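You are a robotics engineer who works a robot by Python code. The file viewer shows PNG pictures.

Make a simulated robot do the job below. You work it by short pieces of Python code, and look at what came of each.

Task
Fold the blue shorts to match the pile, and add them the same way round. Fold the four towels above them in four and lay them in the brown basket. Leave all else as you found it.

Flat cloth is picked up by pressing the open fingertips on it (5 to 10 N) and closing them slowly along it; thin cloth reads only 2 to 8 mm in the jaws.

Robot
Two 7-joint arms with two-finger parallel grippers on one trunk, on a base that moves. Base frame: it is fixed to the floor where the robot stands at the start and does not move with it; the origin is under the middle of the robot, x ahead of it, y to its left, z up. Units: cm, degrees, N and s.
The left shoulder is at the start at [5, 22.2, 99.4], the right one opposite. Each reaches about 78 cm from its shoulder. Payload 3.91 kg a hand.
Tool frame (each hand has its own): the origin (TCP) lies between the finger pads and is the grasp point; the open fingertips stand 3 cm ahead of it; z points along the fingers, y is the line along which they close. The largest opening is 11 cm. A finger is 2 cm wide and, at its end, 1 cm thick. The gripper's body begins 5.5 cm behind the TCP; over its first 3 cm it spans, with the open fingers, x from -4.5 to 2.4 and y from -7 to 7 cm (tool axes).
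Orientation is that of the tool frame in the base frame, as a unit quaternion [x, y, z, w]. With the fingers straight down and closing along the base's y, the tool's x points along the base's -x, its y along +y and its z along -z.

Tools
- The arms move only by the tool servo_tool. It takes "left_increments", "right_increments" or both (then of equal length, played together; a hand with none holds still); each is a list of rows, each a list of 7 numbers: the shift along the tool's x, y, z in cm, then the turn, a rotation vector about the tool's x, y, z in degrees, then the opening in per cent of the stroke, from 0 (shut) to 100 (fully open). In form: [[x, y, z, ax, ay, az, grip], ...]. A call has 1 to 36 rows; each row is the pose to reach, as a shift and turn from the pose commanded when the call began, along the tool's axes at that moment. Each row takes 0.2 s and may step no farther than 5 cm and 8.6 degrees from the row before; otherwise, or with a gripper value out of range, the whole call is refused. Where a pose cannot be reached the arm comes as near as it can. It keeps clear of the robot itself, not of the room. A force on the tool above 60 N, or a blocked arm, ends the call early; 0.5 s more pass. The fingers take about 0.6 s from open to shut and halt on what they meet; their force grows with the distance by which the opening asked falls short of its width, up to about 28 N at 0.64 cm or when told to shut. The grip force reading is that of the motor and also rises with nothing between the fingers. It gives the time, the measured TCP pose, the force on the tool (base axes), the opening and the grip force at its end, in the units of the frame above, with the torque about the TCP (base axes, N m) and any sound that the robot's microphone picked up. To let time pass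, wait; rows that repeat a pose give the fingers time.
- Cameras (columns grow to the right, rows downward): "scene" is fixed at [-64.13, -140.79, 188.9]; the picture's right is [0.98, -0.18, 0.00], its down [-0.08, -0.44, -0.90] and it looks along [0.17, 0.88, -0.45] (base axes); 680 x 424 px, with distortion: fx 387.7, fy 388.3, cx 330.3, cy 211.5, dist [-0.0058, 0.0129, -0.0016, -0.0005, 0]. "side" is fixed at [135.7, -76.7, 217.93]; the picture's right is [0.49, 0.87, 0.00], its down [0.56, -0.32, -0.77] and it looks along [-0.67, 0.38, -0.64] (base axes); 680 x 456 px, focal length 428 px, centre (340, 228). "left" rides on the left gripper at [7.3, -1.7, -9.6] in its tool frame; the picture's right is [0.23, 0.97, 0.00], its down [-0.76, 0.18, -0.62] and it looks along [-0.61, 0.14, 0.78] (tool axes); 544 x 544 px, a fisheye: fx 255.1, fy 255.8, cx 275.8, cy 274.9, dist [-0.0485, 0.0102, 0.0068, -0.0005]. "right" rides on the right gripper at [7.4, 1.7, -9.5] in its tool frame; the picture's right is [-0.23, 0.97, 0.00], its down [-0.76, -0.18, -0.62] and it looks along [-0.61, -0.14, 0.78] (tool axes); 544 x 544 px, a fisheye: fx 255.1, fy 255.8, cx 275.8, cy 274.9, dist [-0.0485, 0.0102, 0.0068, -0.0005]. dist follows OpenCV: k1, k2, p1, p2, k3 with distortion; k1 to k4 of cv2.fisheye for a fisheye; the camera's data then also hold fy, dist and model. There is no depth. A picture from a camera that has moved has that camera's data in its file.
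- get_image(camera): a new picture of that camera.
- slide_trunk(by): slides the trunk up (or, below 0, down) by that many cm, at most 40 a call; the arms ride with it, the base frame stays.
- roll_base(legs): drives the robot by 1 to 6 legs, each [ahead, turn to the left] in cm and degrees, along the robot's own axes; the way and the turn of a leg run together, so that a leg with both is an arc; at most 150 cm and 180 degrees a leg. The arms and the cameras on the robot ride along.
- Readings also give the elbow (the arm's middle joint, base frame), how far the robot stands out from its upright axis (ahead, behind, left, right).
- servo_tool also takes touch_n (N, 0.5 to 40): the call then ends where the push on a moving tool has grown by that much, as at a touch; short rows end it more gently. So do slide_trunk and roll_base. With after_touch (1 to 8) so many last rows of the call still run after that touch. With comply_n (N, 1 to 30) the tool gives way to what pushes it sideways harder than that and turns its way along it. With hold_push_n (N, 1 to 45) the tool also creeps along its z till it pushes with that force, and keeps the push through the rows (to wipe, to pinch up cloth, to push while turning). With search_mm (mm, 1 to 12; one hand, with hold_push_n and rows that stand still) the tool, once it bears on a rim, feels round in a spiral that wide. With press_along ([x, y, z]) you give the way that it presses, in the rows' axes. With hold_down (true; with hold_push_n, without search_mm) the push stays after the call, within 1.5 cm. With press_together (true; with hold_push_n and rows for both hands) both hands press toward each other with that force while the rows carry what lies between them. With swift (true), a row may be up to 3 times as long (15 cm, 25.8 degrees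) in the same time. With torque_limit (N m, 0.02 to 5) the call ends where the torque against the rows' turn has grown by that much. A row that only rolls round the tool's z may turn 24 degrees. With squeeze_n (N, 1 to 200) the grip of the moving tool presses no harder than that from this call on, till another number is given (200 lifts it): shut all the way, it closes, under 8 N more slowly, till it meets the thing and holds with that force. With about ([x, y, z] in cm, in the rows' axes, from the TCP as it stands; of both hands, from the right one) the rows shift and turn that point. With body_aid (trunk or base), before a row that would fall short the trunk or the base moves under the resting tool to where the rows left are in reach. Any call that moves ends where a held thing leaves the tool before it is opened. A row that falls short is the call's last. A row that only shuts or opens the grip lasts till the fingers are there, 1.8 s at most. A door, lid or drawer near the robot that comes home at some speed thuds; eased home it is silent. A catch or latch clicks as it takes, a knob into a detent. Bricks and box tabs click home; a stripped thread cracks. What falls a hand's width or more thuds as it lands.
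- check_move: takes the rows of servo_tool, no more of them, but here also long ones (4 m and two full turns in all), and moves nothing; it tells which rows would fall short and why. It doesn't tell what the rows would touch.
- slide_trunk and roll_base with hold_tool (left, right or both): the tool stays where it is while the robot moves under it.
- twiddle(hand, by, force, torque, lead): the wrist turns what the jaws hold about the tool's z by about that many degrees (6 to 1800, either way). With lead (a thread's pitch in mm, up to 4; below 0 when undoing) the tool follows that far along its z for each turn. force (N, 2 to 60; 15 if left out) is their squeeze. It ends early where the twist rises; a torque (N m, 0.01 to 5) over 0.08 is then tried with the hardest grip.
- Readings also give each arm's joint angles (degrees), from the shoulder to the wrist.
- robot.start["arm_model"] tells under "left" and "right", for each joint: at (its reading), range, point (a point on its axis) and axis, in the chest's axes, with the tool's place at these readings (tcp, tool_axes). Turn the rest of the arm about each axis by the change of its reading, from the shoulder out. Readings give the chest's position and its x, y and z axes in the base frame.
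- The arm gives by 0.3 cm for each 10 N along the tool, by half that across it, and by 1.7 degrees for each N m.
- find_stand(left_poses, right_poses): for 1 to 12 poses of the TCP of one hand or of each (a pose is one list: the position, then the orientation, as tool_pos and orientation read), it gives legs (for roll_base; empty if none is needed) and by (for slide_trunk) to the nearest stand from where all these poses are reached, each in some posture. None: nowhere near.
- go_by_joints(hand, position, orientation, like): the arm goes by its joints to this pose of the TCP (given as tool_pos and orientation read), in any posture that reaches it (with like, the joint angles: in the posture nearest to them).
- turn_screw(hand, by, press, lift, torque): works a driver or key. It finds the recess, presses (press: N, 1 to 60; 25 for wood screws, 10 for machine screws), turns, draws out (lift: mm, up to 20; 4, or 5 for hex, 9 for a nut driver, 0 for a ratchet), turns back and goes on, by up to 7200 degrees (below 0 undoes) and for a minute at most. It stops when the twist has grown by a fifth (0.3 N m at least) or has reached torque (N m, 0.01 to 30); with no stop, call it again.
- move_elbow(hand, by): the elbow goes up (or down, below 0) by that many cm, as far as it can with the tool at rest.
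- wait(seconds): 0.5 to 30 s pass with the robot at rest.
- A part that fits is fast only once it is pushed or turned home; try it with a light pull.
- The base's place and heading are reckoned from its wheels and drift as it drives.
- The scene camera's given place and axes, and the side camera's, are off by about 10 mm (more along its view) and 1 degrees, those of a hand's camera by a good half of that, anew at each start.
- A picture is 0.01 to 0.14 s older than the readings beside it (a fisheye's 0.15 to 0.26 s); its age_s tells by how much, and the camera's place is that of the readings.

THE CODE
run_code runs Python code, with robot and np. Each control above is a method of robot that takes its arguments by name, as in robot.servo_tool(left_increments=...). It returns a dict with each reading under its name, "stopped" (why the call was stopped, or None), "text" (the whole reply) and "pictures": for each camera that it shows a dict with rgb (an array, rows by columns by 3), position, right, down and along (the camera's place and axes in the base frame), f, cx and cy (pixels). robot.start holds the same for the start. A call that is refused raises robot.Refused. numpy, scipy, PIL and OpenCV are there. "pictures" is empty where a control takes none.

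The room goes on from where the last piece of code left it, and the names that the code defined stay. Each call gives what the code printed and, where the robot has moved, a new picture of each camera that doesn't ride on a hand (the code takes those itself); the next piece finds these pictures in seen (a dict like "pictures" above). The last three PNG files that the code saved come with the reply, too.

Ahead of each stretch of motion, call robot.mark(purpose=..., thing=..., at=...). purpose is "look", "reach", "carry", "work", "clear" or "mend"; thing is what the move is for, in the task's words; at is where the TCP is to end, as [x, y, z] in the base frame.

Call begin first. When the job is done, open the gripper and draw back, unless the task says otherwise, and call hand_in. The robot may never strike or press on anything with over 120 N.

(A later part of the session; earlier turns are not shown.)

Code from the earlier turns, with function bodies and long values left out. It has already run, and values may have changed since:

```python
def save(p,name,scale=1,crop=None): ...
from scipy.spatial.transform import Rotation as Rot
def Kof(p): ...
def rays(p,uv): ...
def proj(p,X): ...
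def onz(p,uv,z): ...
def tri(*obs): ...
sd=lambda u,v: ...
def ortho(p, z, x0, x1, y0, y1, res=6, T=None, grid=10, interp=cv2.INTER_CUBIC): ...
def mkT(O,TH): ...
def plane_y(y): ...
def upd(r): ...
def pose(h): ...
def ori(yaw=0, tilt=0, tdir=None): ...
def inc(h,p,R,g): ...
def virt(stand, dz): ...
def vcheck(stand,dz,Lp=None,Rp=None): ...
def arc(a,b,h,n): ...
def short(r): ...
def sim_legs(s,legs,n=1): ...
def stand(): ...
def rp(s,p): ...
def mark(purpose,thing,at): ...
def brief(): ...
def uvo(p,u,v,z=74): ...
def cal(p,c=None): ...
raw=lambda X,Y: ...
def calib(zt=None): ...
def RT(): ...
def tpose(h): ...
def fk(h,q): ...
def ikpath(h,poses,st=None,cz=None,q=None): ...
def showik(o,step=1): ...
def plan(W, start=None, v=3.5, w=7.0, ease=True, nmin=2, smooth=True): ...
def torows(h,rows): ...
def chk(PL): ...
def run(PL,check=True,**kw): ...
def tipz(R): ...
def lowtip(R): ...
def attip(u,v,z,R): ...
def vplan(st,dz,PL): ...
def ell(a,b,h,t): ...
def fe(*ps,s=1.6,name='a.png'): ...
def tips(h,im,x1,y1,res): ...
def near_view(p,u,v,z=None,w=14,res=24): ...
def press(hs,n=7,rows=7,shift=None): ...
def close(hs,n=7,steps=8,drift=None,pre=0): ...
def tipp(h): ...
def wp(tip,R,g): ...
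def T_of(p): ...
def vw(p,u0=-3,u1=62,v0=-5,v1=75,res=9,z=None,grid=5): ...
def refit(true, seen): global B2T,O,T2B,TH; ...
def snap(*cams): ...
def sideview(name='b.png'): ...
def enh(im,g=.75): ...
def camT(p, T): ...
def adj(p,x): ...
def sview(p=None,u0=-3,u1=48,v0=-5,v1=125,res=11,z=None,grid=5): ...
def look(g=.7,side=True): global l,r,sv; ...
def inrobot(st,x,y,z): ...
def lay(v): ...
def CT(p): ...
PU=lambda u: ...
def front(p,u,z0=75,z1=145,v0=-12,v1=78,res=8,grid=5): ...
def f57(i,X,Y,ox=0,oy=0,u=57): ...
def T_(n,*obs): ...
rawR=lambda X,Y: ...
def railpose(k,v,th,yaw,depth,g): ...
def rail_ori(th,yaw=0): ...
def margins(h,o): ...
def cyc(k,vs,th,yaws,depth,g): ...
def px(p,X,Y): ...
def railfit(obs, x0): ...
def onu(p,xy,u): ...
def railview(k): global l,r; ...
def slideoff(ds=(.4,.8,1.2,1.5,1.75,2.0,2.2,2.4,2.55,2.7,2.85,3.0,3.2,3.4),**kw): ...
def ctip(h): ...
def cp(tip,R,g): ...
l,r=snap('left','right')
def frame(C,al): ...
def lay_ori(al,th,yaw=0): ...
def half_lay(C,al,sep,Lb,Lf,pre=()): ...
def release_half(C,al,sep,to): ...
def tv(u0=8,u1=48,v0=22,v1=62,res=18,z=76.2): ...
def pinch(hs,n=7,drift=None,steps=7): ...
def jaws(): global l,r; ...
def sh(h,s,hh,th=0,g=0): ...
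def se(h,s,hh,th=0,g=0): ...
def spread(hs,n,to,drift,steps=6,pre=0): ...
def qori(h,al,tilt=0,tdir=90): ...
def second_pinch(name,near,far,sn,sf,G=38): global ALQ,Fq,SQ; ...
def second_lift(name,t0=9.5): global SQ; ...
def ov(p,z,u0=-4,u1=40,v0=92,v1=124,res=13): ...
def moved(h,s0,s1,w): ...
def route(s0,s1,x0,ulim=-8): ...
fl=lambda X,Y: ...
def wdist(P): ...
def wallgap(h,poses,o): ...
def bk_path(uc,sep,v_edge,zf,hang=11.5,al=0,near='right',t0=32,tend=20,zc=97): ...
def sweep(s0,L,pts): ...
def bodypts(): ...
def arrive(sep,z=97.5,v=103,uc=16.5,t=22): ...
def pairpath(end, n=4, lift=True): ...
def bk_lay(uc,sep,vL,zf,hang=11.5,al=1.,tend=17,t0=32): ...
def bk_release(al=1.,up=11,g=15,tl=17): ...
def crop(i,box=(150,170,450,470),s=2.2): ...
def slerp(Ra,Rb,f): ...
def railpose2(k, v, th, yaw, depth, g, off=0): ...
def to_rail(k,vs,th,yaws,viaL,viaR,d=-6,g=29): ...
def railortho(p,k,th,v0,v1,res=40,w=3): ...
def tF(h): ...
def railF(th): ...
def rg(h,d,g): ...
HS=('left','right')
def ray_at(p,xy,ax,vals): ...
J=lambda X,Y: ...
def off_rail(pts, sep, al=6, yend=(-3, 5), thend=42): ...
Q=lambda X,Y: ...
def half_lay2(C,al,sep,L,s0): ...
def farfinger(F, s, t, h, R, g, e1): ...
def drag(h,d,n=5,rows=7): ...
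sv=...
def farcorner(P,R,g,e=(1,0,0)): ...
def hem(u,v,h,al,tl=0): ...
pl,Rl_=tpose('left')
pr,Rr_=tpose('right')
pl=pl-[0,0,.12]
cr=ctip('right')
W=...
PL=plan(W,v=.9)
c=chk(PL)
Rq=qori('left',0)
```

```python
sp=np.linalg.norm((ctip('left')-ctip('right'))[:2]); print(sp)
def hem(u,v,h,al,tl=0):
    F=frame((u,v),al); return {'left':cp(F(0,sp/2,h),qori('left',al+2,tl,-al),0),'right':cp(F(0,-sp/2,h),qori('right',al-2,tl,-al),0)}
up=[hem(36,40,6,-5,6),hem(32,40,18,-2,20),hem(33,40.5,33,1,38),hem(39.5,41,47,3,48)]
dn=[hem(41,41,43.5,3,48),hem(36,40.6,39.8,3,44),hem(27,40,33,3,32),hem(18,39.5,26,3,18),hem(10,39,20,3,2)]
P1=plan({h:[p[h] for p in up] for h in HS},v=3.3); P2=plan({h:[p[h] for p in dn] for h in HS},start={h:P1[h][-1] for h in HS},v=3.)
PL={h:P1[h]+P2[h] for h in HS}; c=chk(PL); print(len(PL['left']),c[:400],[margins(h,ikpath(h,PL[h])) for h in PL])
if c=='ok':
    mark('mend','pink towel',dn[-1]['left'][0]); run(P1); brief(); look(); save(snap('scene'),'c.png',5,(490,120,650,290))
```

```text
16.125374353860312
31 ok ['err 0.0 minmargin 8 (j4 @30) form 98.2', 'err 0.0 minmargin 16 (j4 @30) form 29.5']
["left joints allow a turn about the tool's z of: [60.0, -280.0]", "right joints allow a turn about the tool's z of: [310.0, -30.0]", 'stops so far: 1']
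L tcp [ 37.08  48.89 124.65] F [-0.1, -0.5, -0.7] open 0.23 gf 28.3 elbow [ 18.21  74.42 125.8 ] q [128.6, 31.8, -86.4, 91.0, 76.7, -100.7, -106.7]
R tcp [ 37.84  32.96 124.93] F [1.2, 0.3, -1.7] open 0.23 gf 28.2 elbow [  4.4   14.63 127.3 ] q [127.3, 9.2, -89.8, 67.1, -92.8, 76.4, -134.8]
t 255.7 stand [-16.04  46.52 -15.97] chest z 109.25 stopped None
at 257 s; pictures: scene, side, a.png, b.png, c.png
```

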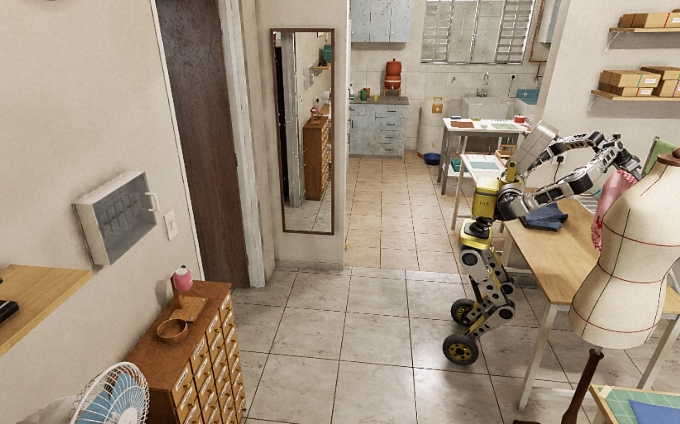

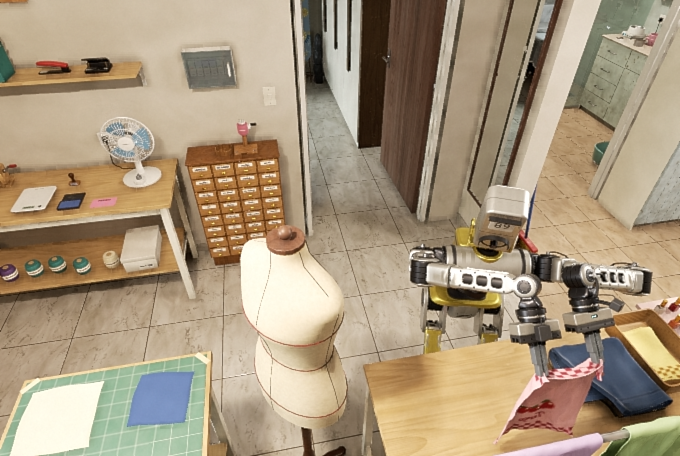

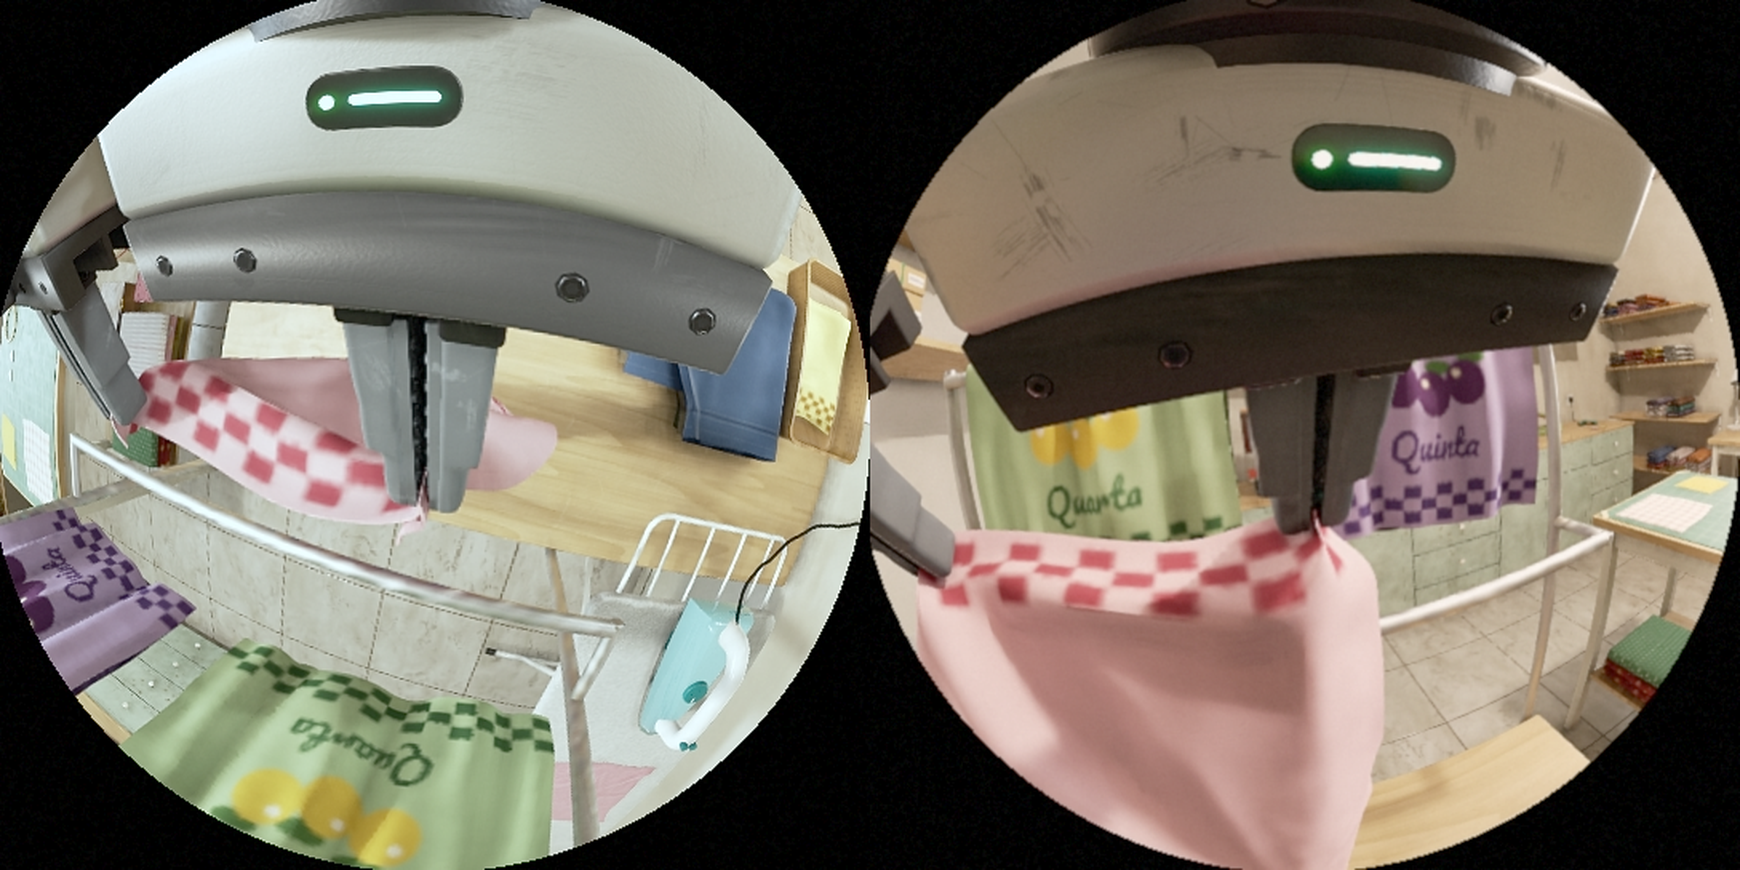

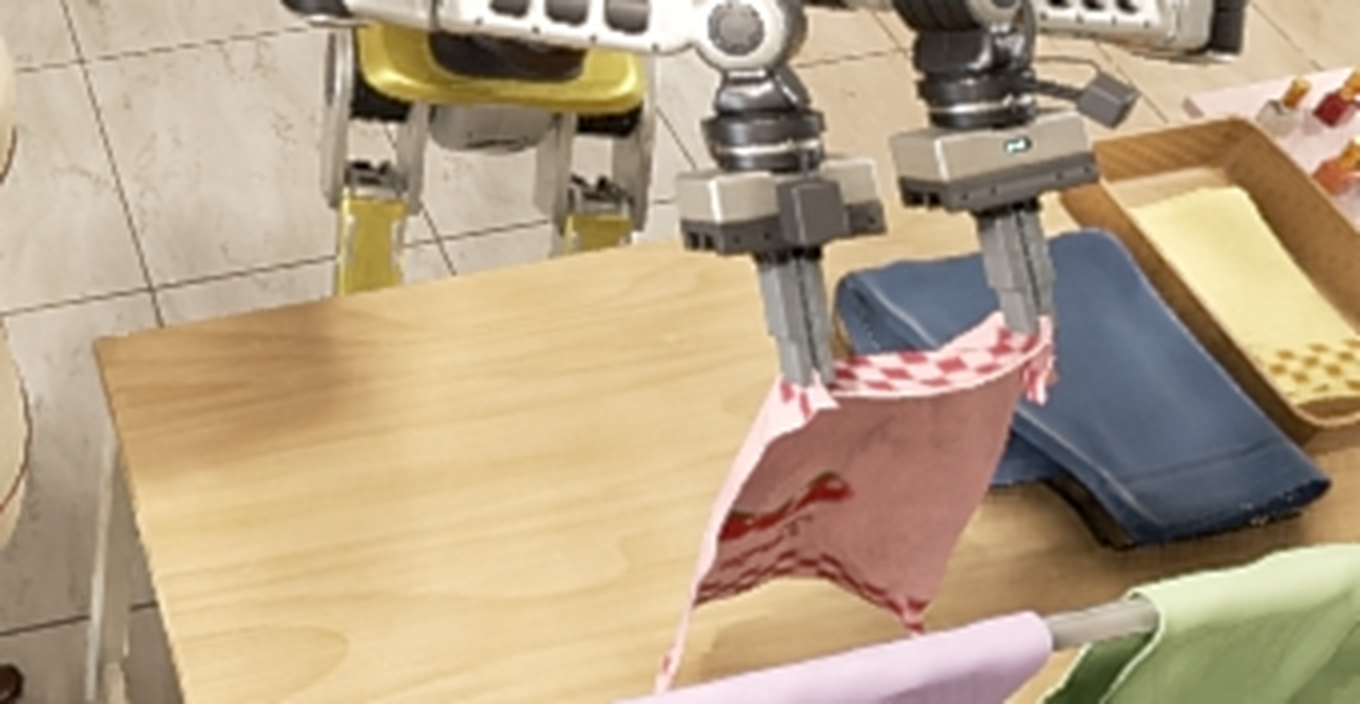

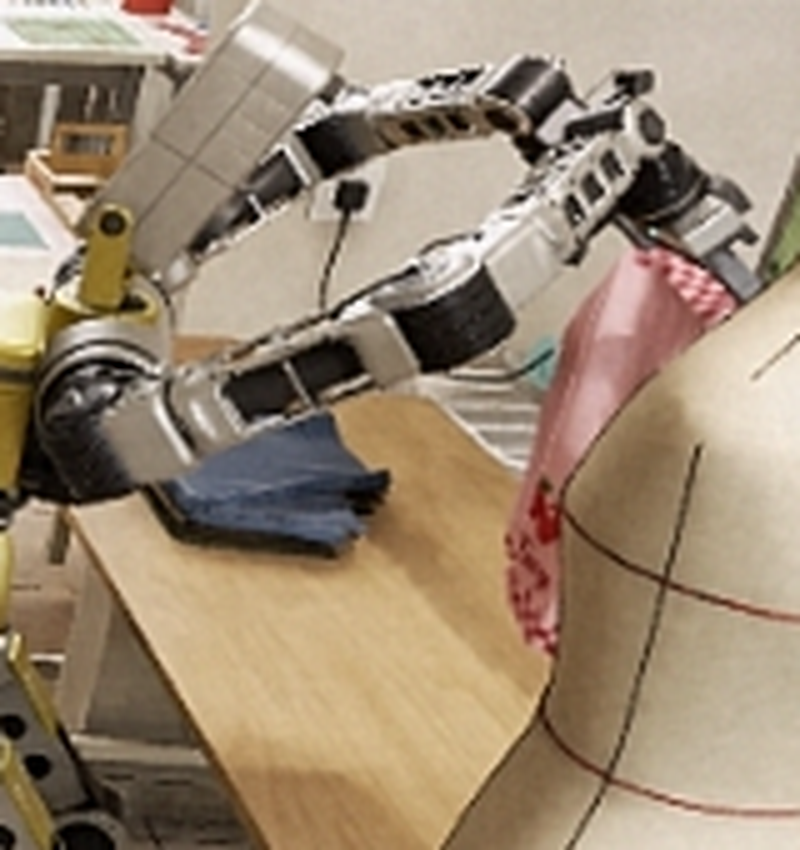

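```python
run(P2); brief(); look(); save(np.hstack([sview(sv,4,46,20,62,18,76.2,2),vw(l,4,46,20,62,18,76.2,2)]),'c.png')
```

```text
["left joints allow a turn about the tool's z of: [120.0, -270.0]", "right joints allow a turn about the tool's z of: [320.0, -70.0]", 'stops so far: 1']
L tcp [ 9.37 46.97 98.82] F [1.7, 0.1, 0.2] open 0.23 gf 28.0 elbow [ 22.36  72.43 118.7 ] q [110.2, 30.2, -86.5, 136.3, 110.2, -87.7, -52.9]
R tcp [10.33 30.78 98.77] F [0.8, 2.3, -1.8] open 0.23 gf 28.0 elbow [  1.22   3.33 120.3 ] q [115.5, 33.0, -96.3, 127.8, -70.0, 83.1, -104.4]
t 263.3 stand [-16.04  46.53 -15.97] chest z 109.33 stopped None
at 264 s; pictures: scene, side, a.png, b.png, c.png
```

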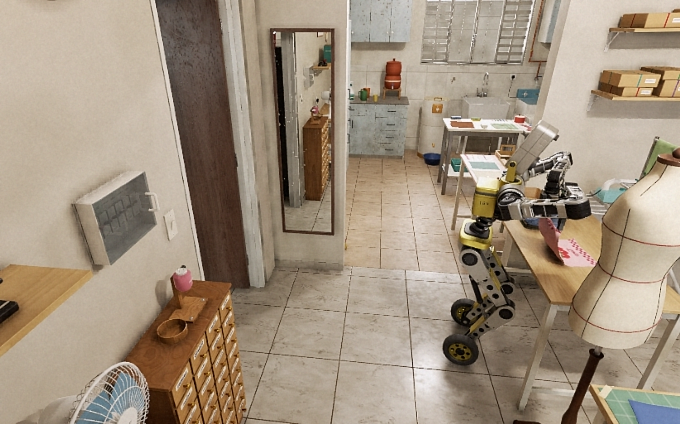

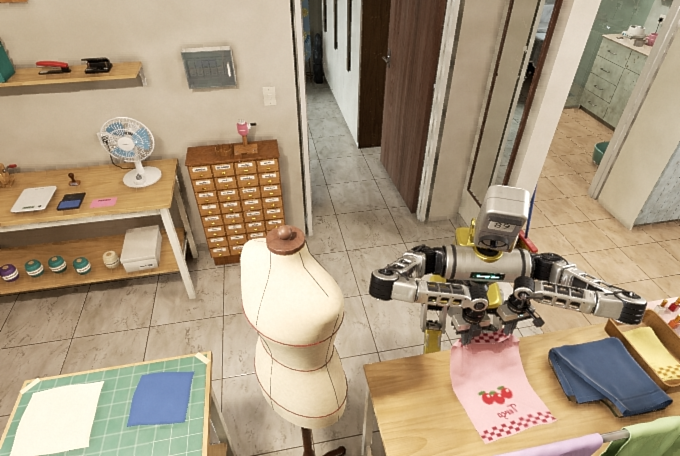

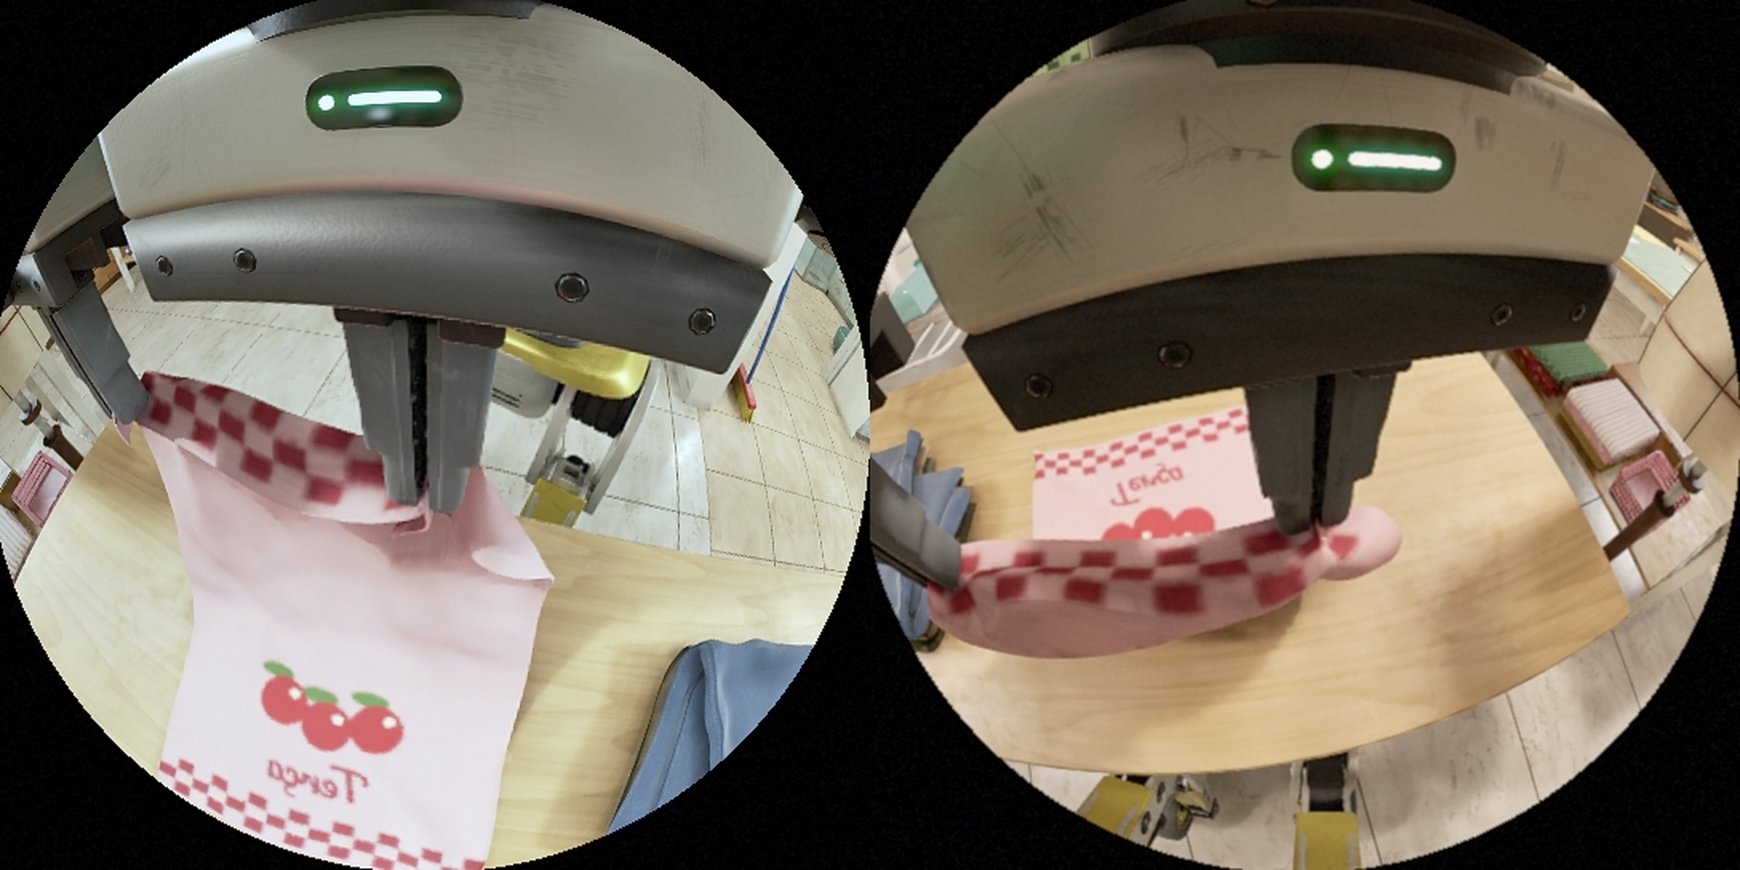

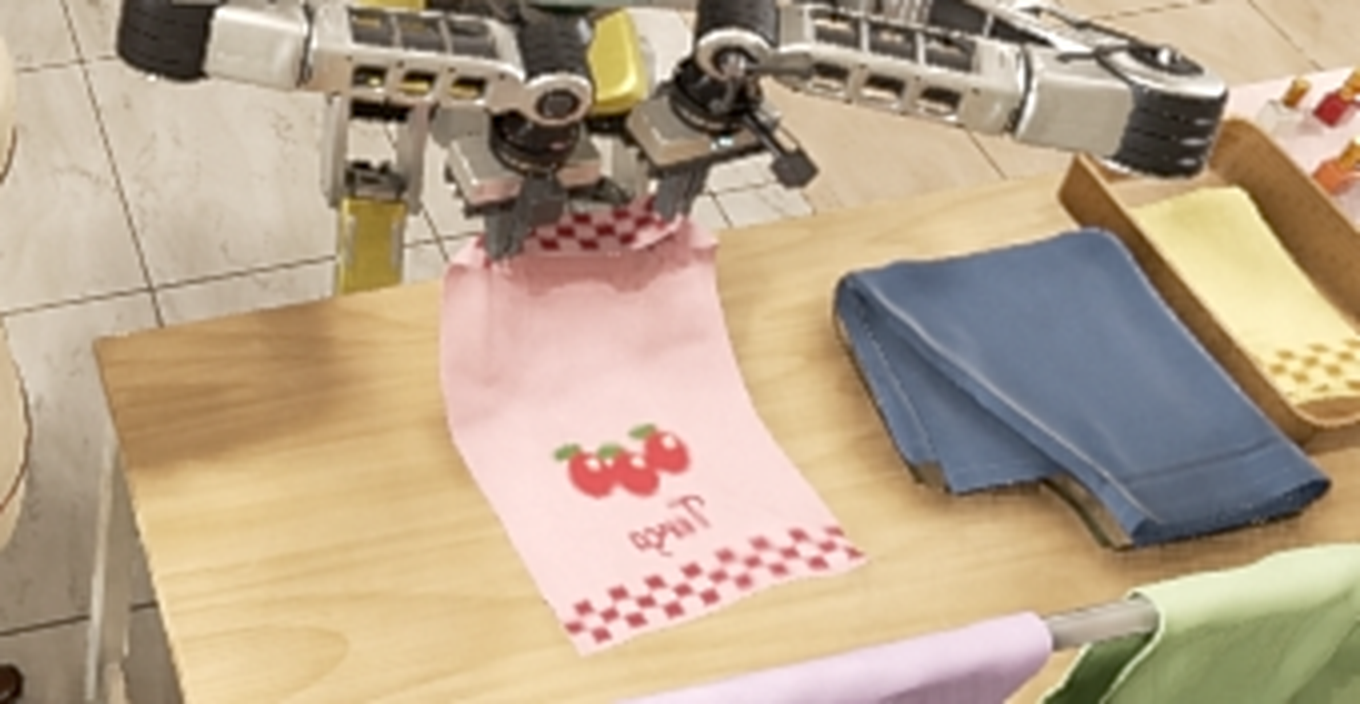

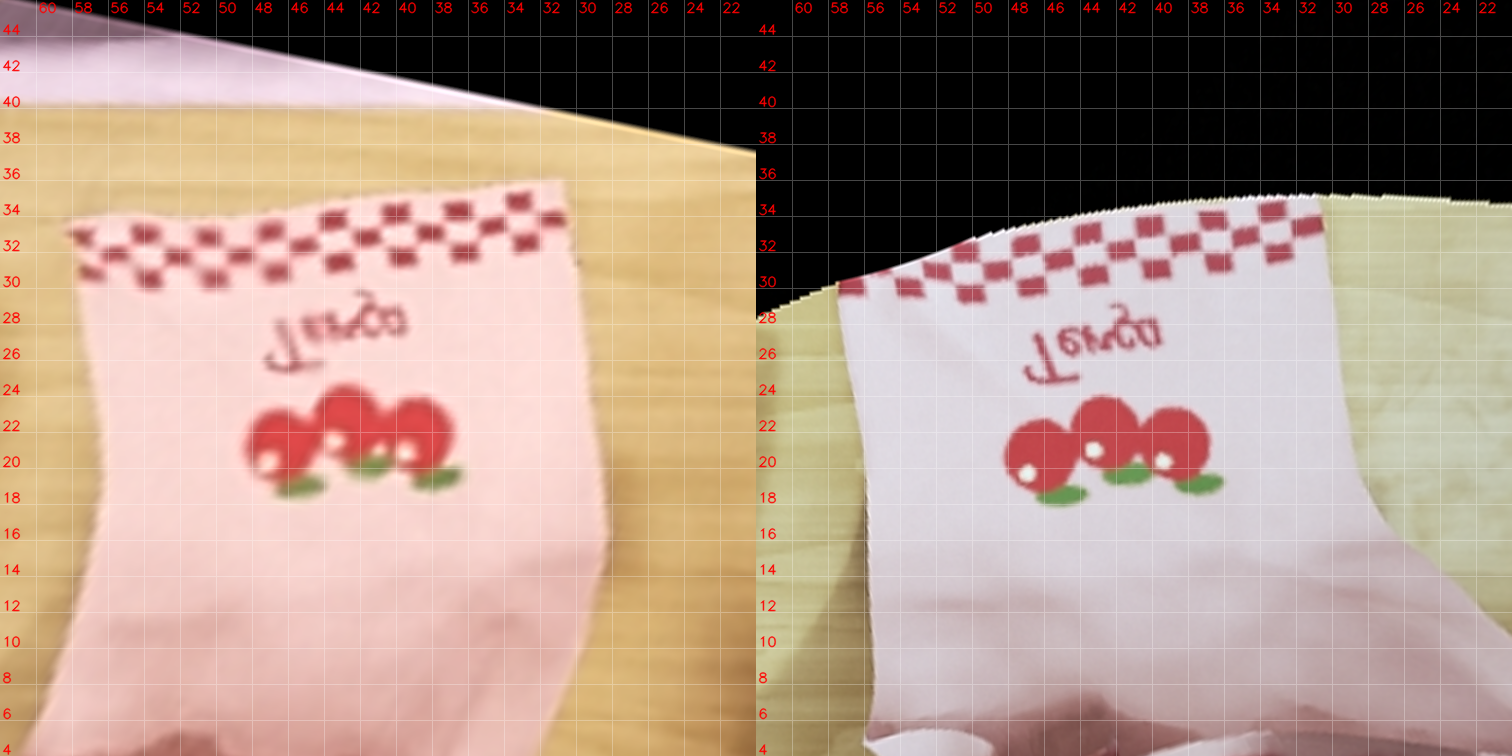

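```python
pts=[hem(12.5,44.5,19.3,4,0),hem(18.5,48.6,16,5,0),hem(25.3,47.8,9.8,6,0),hem(30.2,45.5,4.4,6.7,0),hem(32.45,43.05,1.1,6.7,0)]
PL=plan({h:[p[h] for p in pts] for h in HS},v=2.4); c=chk(PL); print(len(PL['left']),c[:400],[margins(h,ikpath(h,PL[h])) for h in PL])
if c=='ok':
    run(PL); brief(); look(); save(np.hstack([vw(l,8,40,24,62,20,76.2,2),vw(r,8,40,24,62,20,76.2,2)]),'c.png')
```

```text
17 ok ['err 0.0 minmargin 3 (j4 @3) form 99.9', 'err 0.0 minmargin 18 (j4 @0) form 30.3']
["left joints allow a turn about the tool's z of: [70.0, -270.0]", "right joints allow a turn about the tool's z of: [320.0, -30.0]", 'stops so far: 1']
L tcp [31.58 51.11 80.01] F [-0.4, 1.2, 0.3] open 0.23 gf 28.3 elbow [ 22.41  77.3  106.5 ] q [84.3, 40.6, -101.8, 98.2, 83.3, -75.7, -96.4]
R tcp [33.5  35.1  80.13] F [-0.5, 0.8, -1.5] open 0.23 gf 28.8 elbow [ 11.7   18.02 107.3 ] q [87.4, -1.0, -108.6, 57.9, -82.4, 73.0, -142.5]
t 267.7 stand [-16.04  46.53 -15.97] chest z 109.29 stopped None
at 268 s; pictures: scene, side, a.png, b.png, c.png
```

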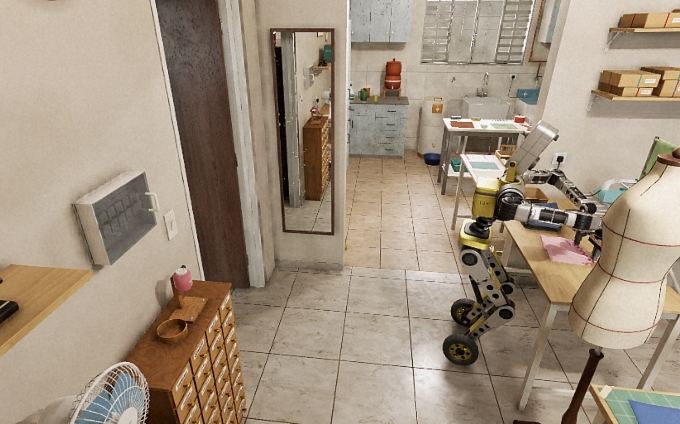

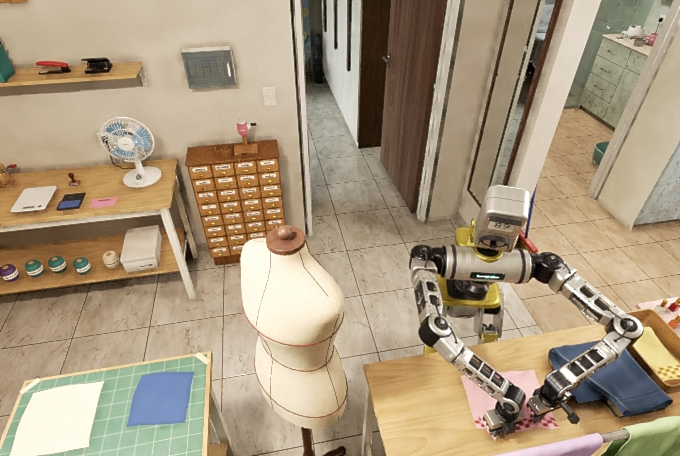

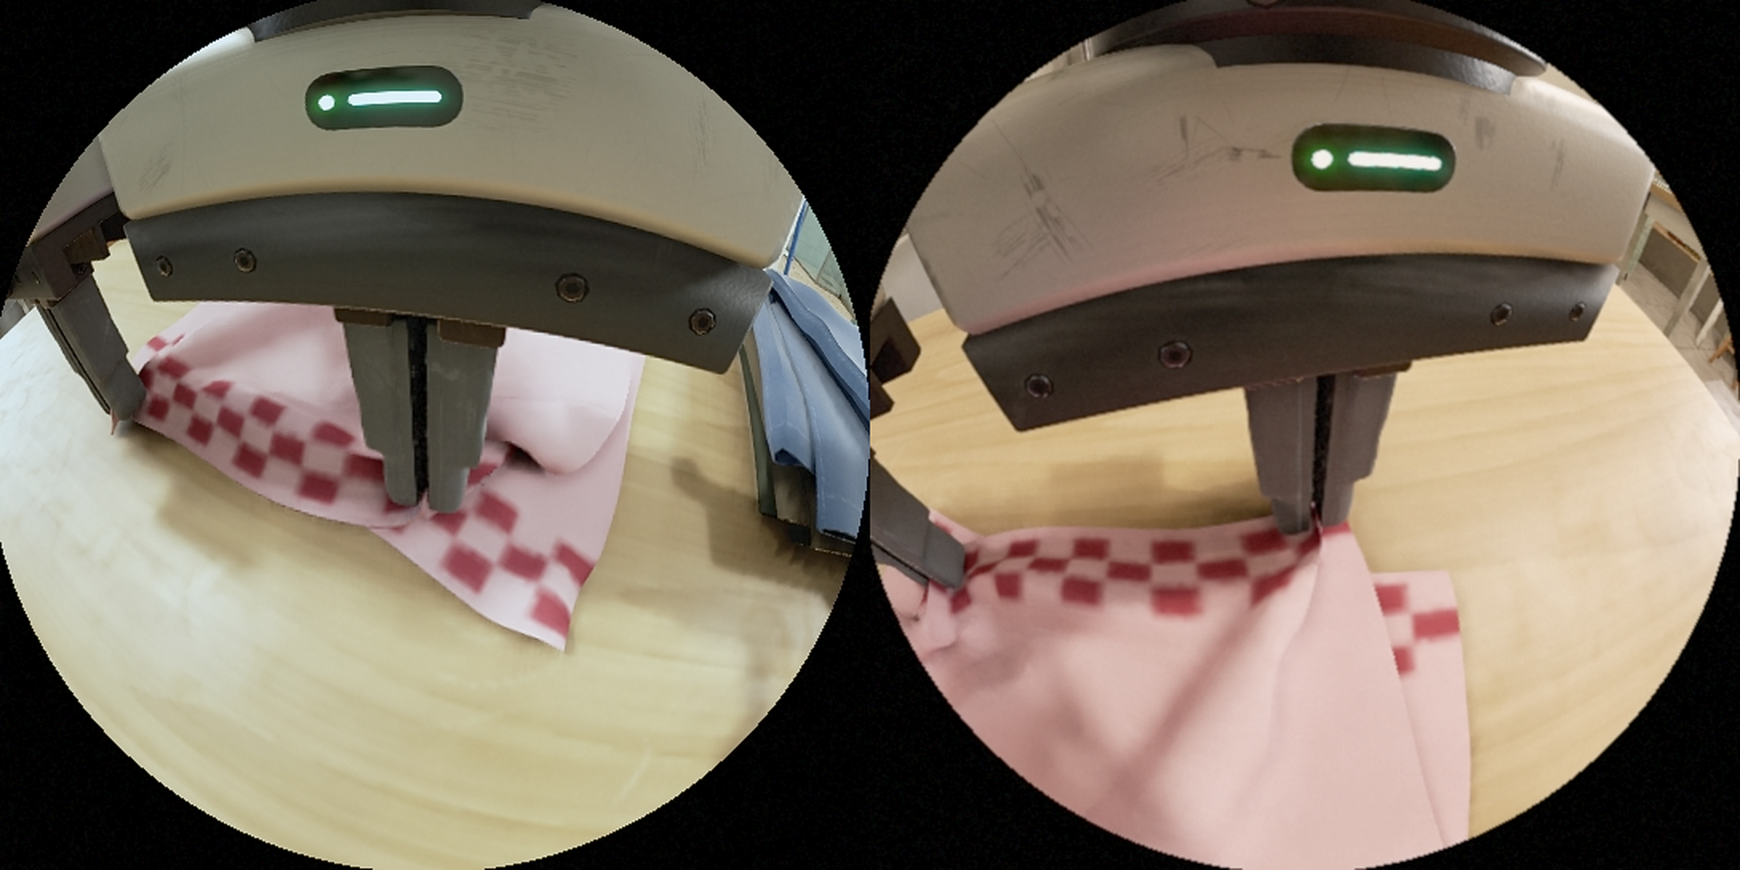

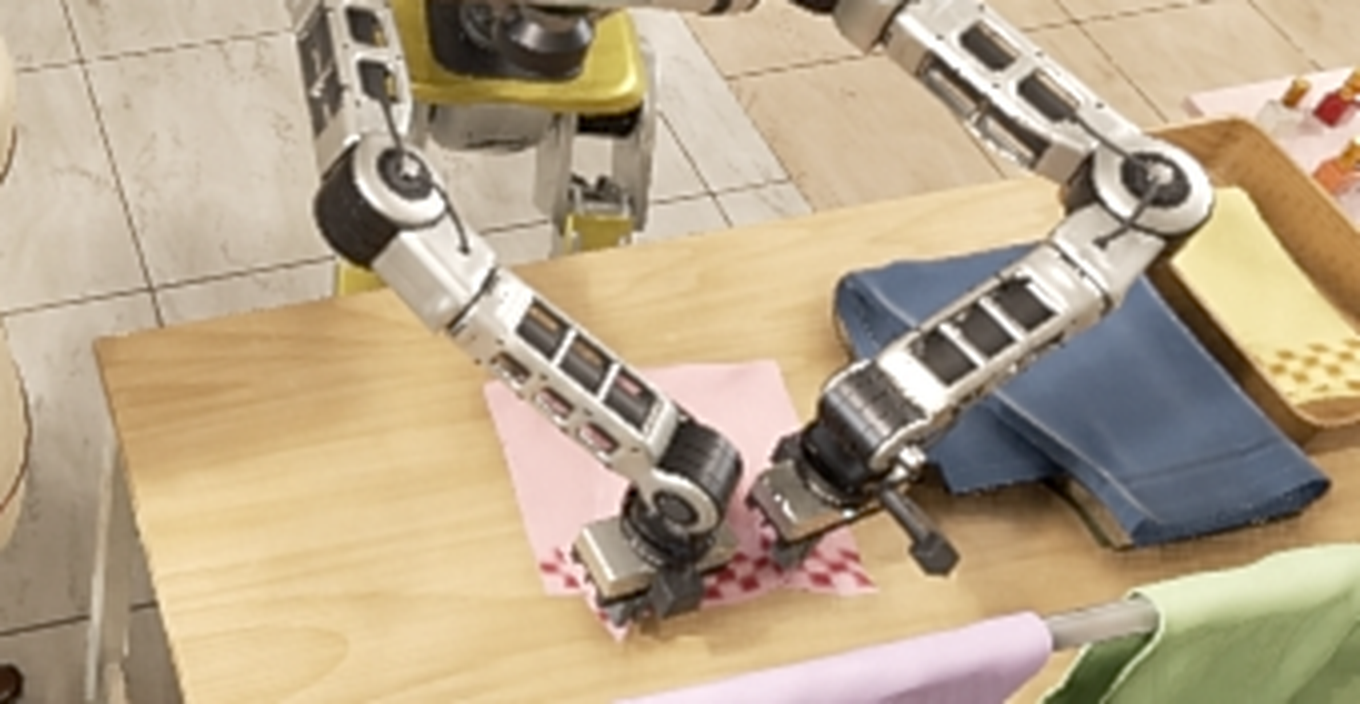

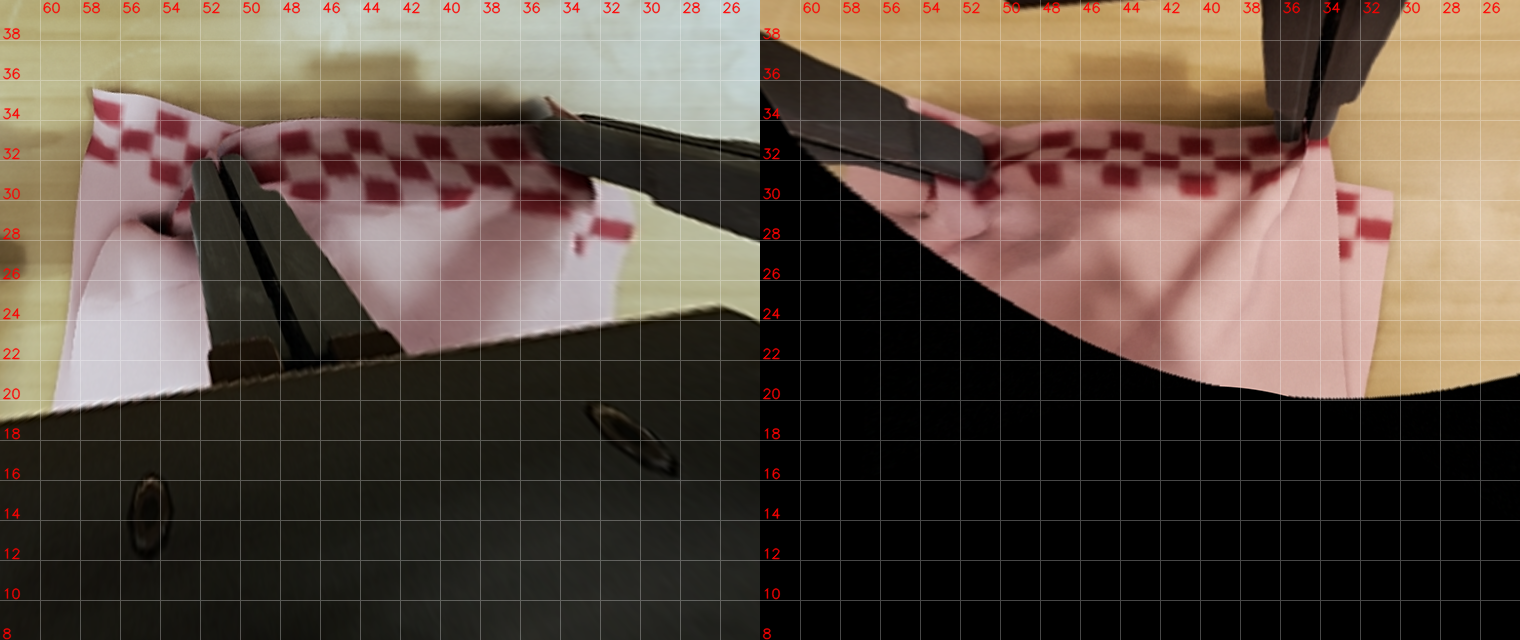

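```python
def hem2(F,al,s,t,h,side=0,fwd=0):
    out={}
    for hd,sg,dy in(('left',1,3),('right',-1,0)):
        R=Rot.from_rotvec(np.radians(fwd)*np.array([np.sin(np.radians(al)),-np.cos(np.radians(al)),0]))*qori(hd,al+dy,side,90-dy)
        out[hd]=cp(F(s,t+sg*sp/2,h),R,0)
    return out
ALP=-10.9; FP=frame((32.9,43.9),ALP)
pts=[hem2(FP,0,-2.3,-1.4,3.6),hem2(FP,ALP,-10,-1.3,8,8,-4),hem2(FP,ALP,-18,-1.3,12.3,16,-10),hem2(FP,ALP,-23.5,-1.3,13.6,20,-14)]
pts[0]={h:cp(ctip(h)+[-1.5,0,2.8],tpose(h)[1],0) for h in HS}
PL=plan({h:[p[h] for p in pts] for h in HS},v=2.6); c=chk(PL); print(len(PL['left']),c[:400],[margins(h,ikpath(h,PL[h])) for h in PL])
if c=='ok':
    run(PL); brief(); look(); save(np.hstack([sview(sv,4,42,24,64,18,76.2,2),vw(l,4,42,24,64,18,76.2,2),vw(r,4,42,24,64,18,76.2,2)]),'c.png',.9)
```

```text
13 ok ['err 0.0 minmargin 13 (j4 @12) form 99.9', 'err 0.0 minmargin 17 (j4 @12) form 28.7']
["left joints allow a turn about the tool's z of: [100.0, -280.0]", "right joints allow a turn about the tool's z of: [330.0, -80.0]", 'stops so far: 1']
L tcp [11.55 53.9  92.27] F [2.9, 1.0, -0.4] open 0.23 gf 27.6 elbow [ 23.37  74.14 112.59] q [97.9, 34.3, -96.9, 130.8, 110.2, -100.9, -77.8]
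R tcp [ 8.51 38.02 92.23] F [0.5, 0.5, 0.9] open 0.23 gf 28.3 elbow [  3.79   3.24 113.2 ] q [99.2, 31.6, -98.5, 126.6, -70.6, 63.0, -93.3]
t 270.8 stand [-16.04  46.53 -15.97] chest z 109.28 stopped None
at 272 s; pictures: scene, side, a.png, b.png, c.png
```

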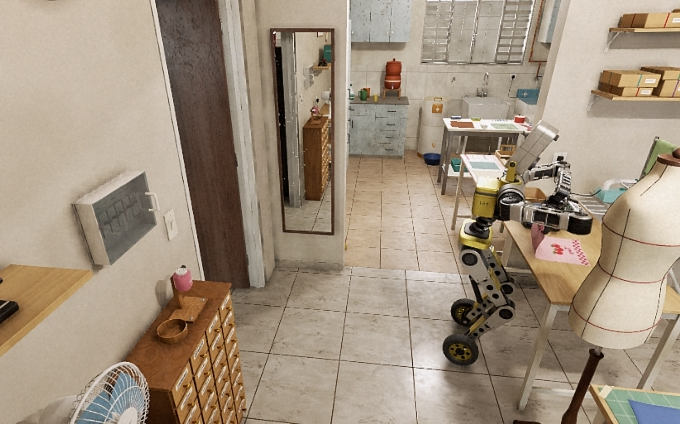

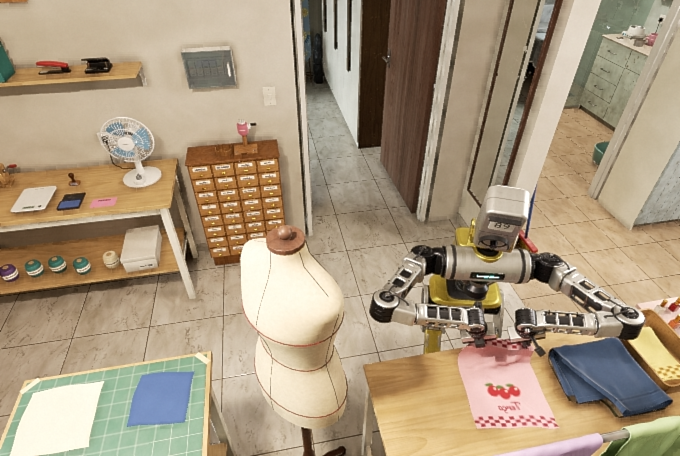

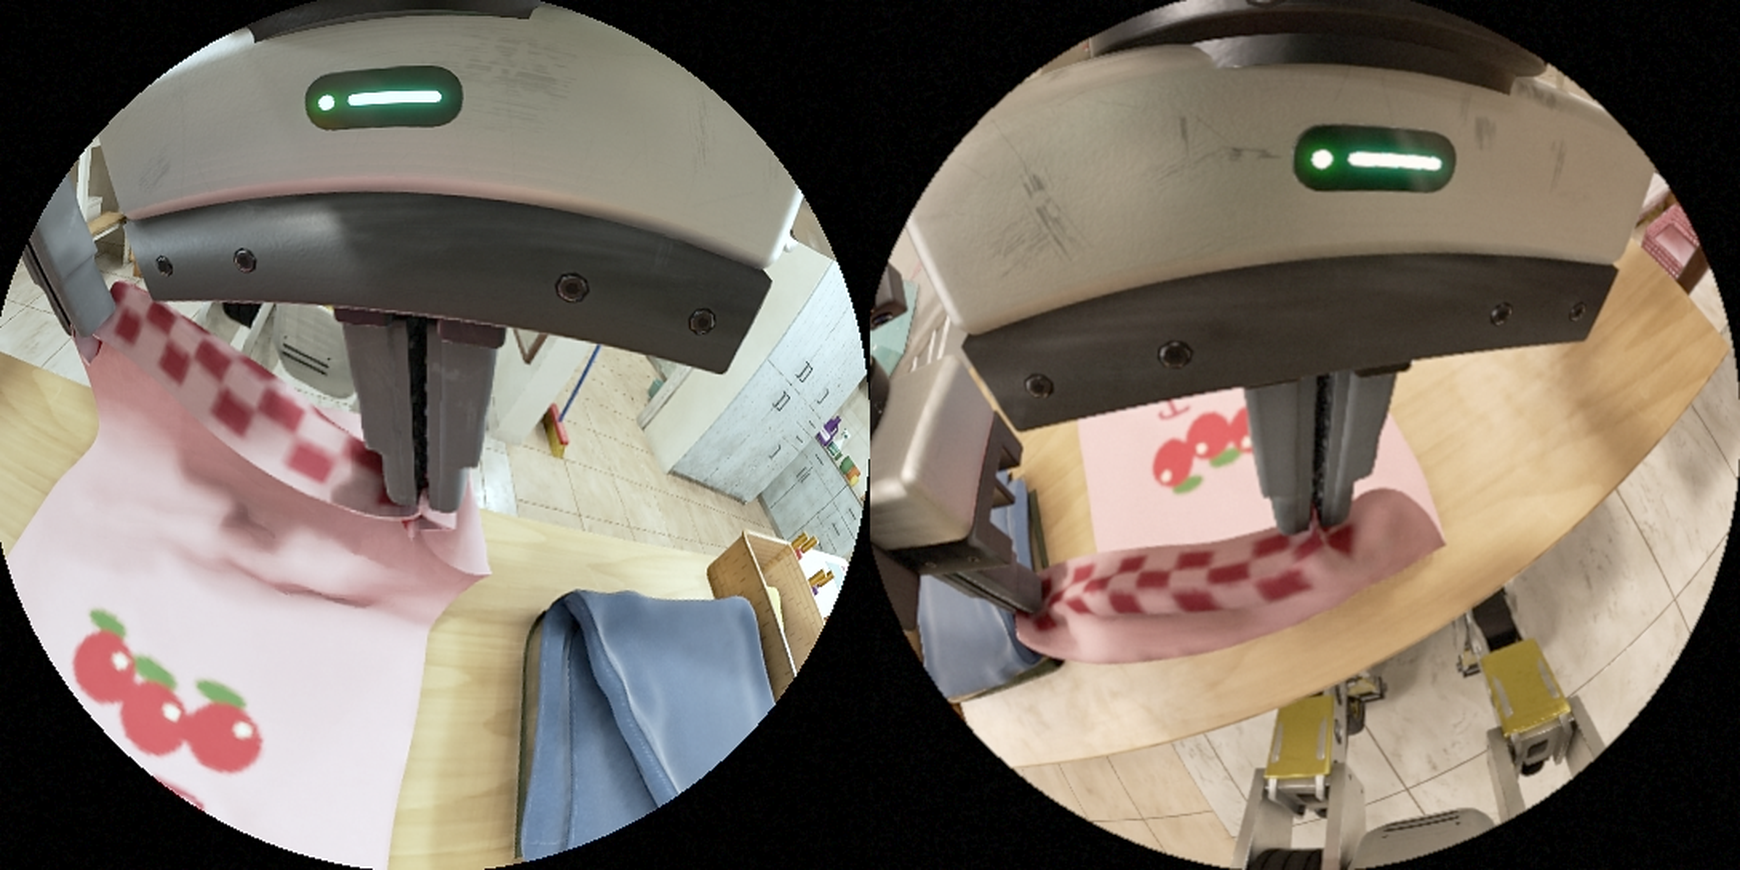

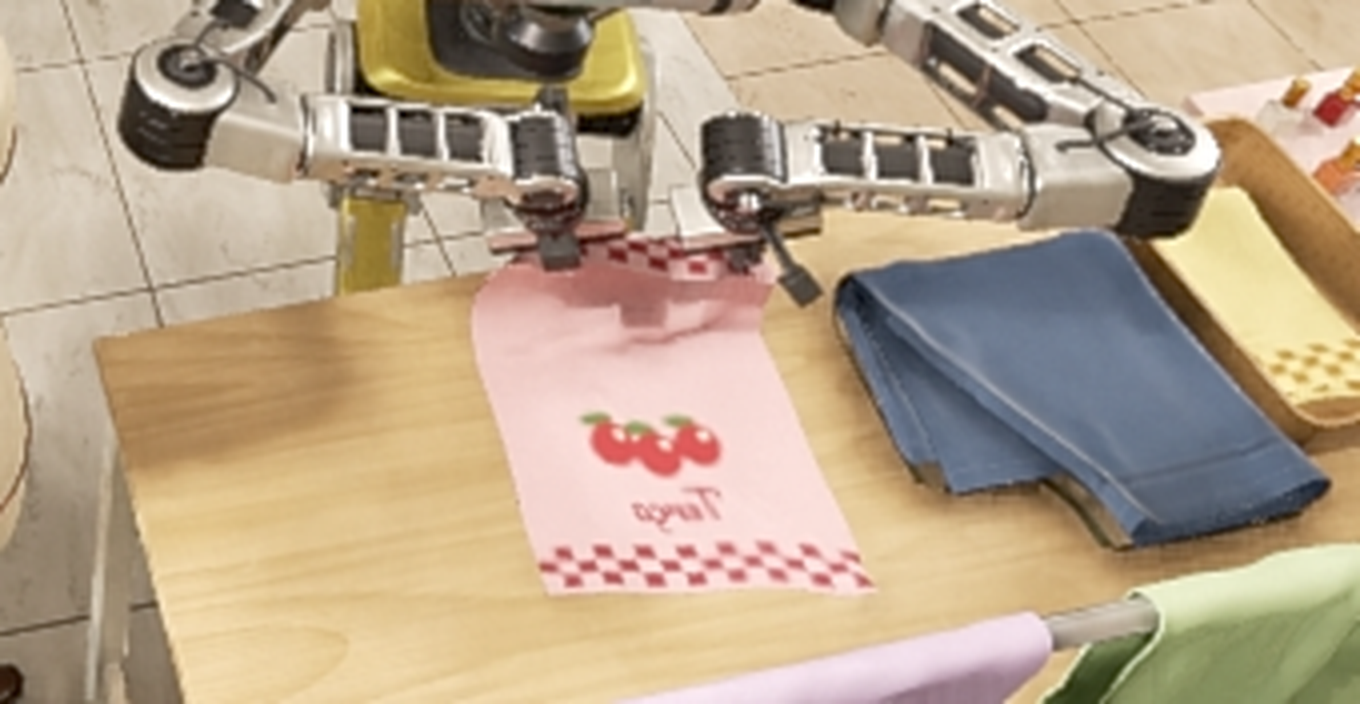

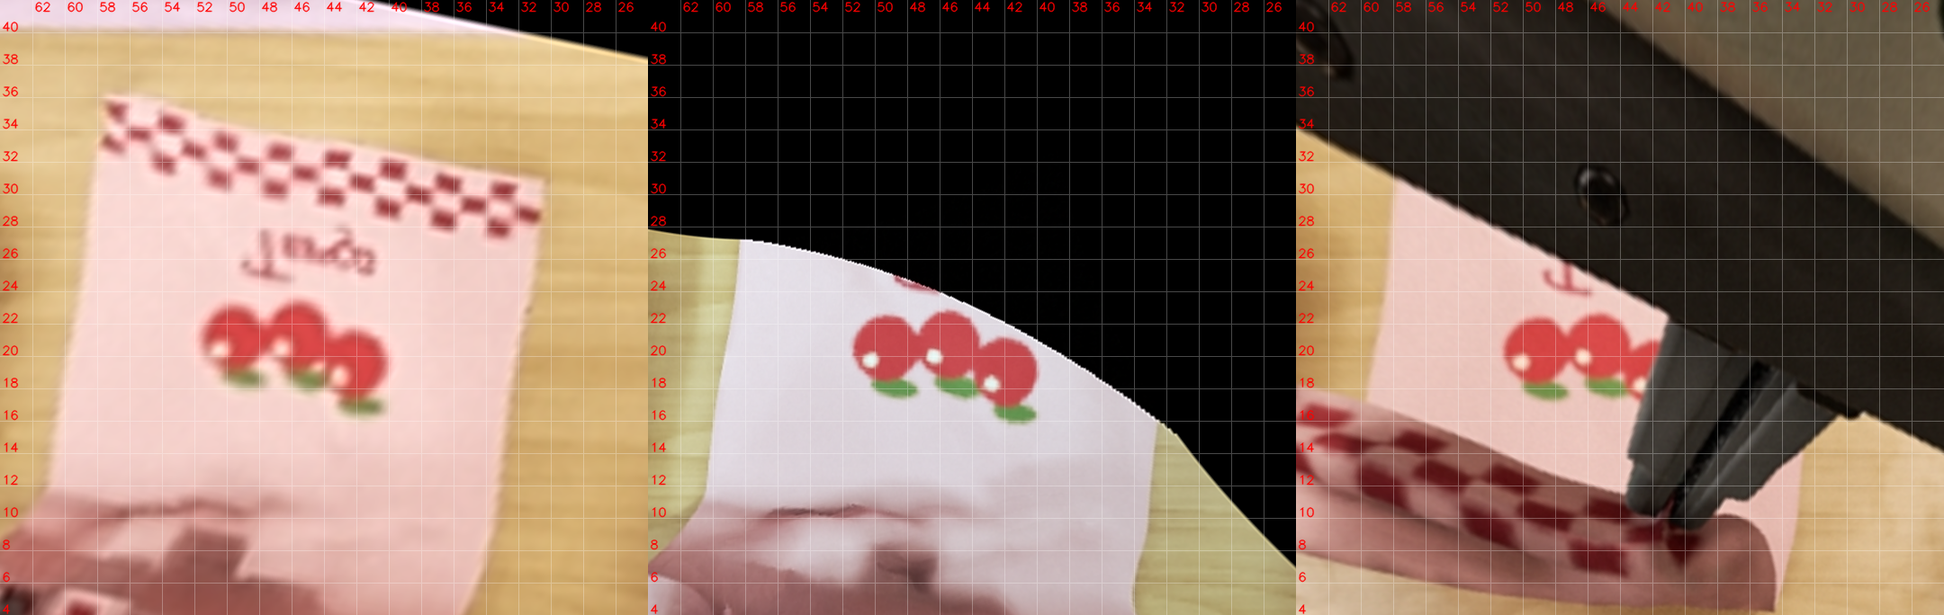

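```python
pts=[hem2(FP,ALP,-18,-1.,12.3,24,-9),hem2(FP,ALP,-11,.2,8.5,30,-3),hem2(FP,ALP,-4.8,1.7,5.0,34,0),hem2(FP,ALP,-3.3,1.2,3.4,34,0),hem2(FP,ALP,-2.5,-.4,2.2,28,0),hem2(FP,ALP,-2.3,-1.5,1.4,16,0)]
PL=plan({h:[p[h] for p in pts] for h in HS},v=2.0,w=6); c=chk(PL); print(len(PL['left']),c[:400],[margins(h,ikpath(h,PL[h])) for h in PL])
if c=='ok':
    run(PL); brief(); look(); save(np.hstack([vw(l,8,40,24,62,20,76.2,2),vw(r,8,40,24,62,20,76.2,2)]),'c.png')
```

```text
16 ok ['err 0.0 minmargin 10 (j6 @4) form 94.0', 'err 0.0 minmargin 18 (j4 @0) form 28.3']
["left joints allow a turn about the tool's z of: [60.0, -280.0]", "right joints allow a turn about the tool's z of: [320.0, -50.0]", 'stops so far: 1']
L tcp [31.81 49.94 80.2 ] F [1.6, 1.6, -1.2] open 0.23 gf 27.6 elbow [ 24.2   70.73 109.3 ] q [91.8, 27.4, -112.9, 92.0, 85.2, -82.9, -106.6]
R tcp [28.69 33.98 80.26] F [0.1, 1.4, 0.2] open 0.23 gf 27.9 elbow [  8.27   9.07 106.8 ] q [86.2, 17.6, -105.1, 82.6, -82.8, 59.4, -122.7]
t 275.2 stand [-16.04  46.52 -15.97] chest z 109.24 stopped None
at 275 s; pictures: scene, side, a.png, b.png, c.png
```

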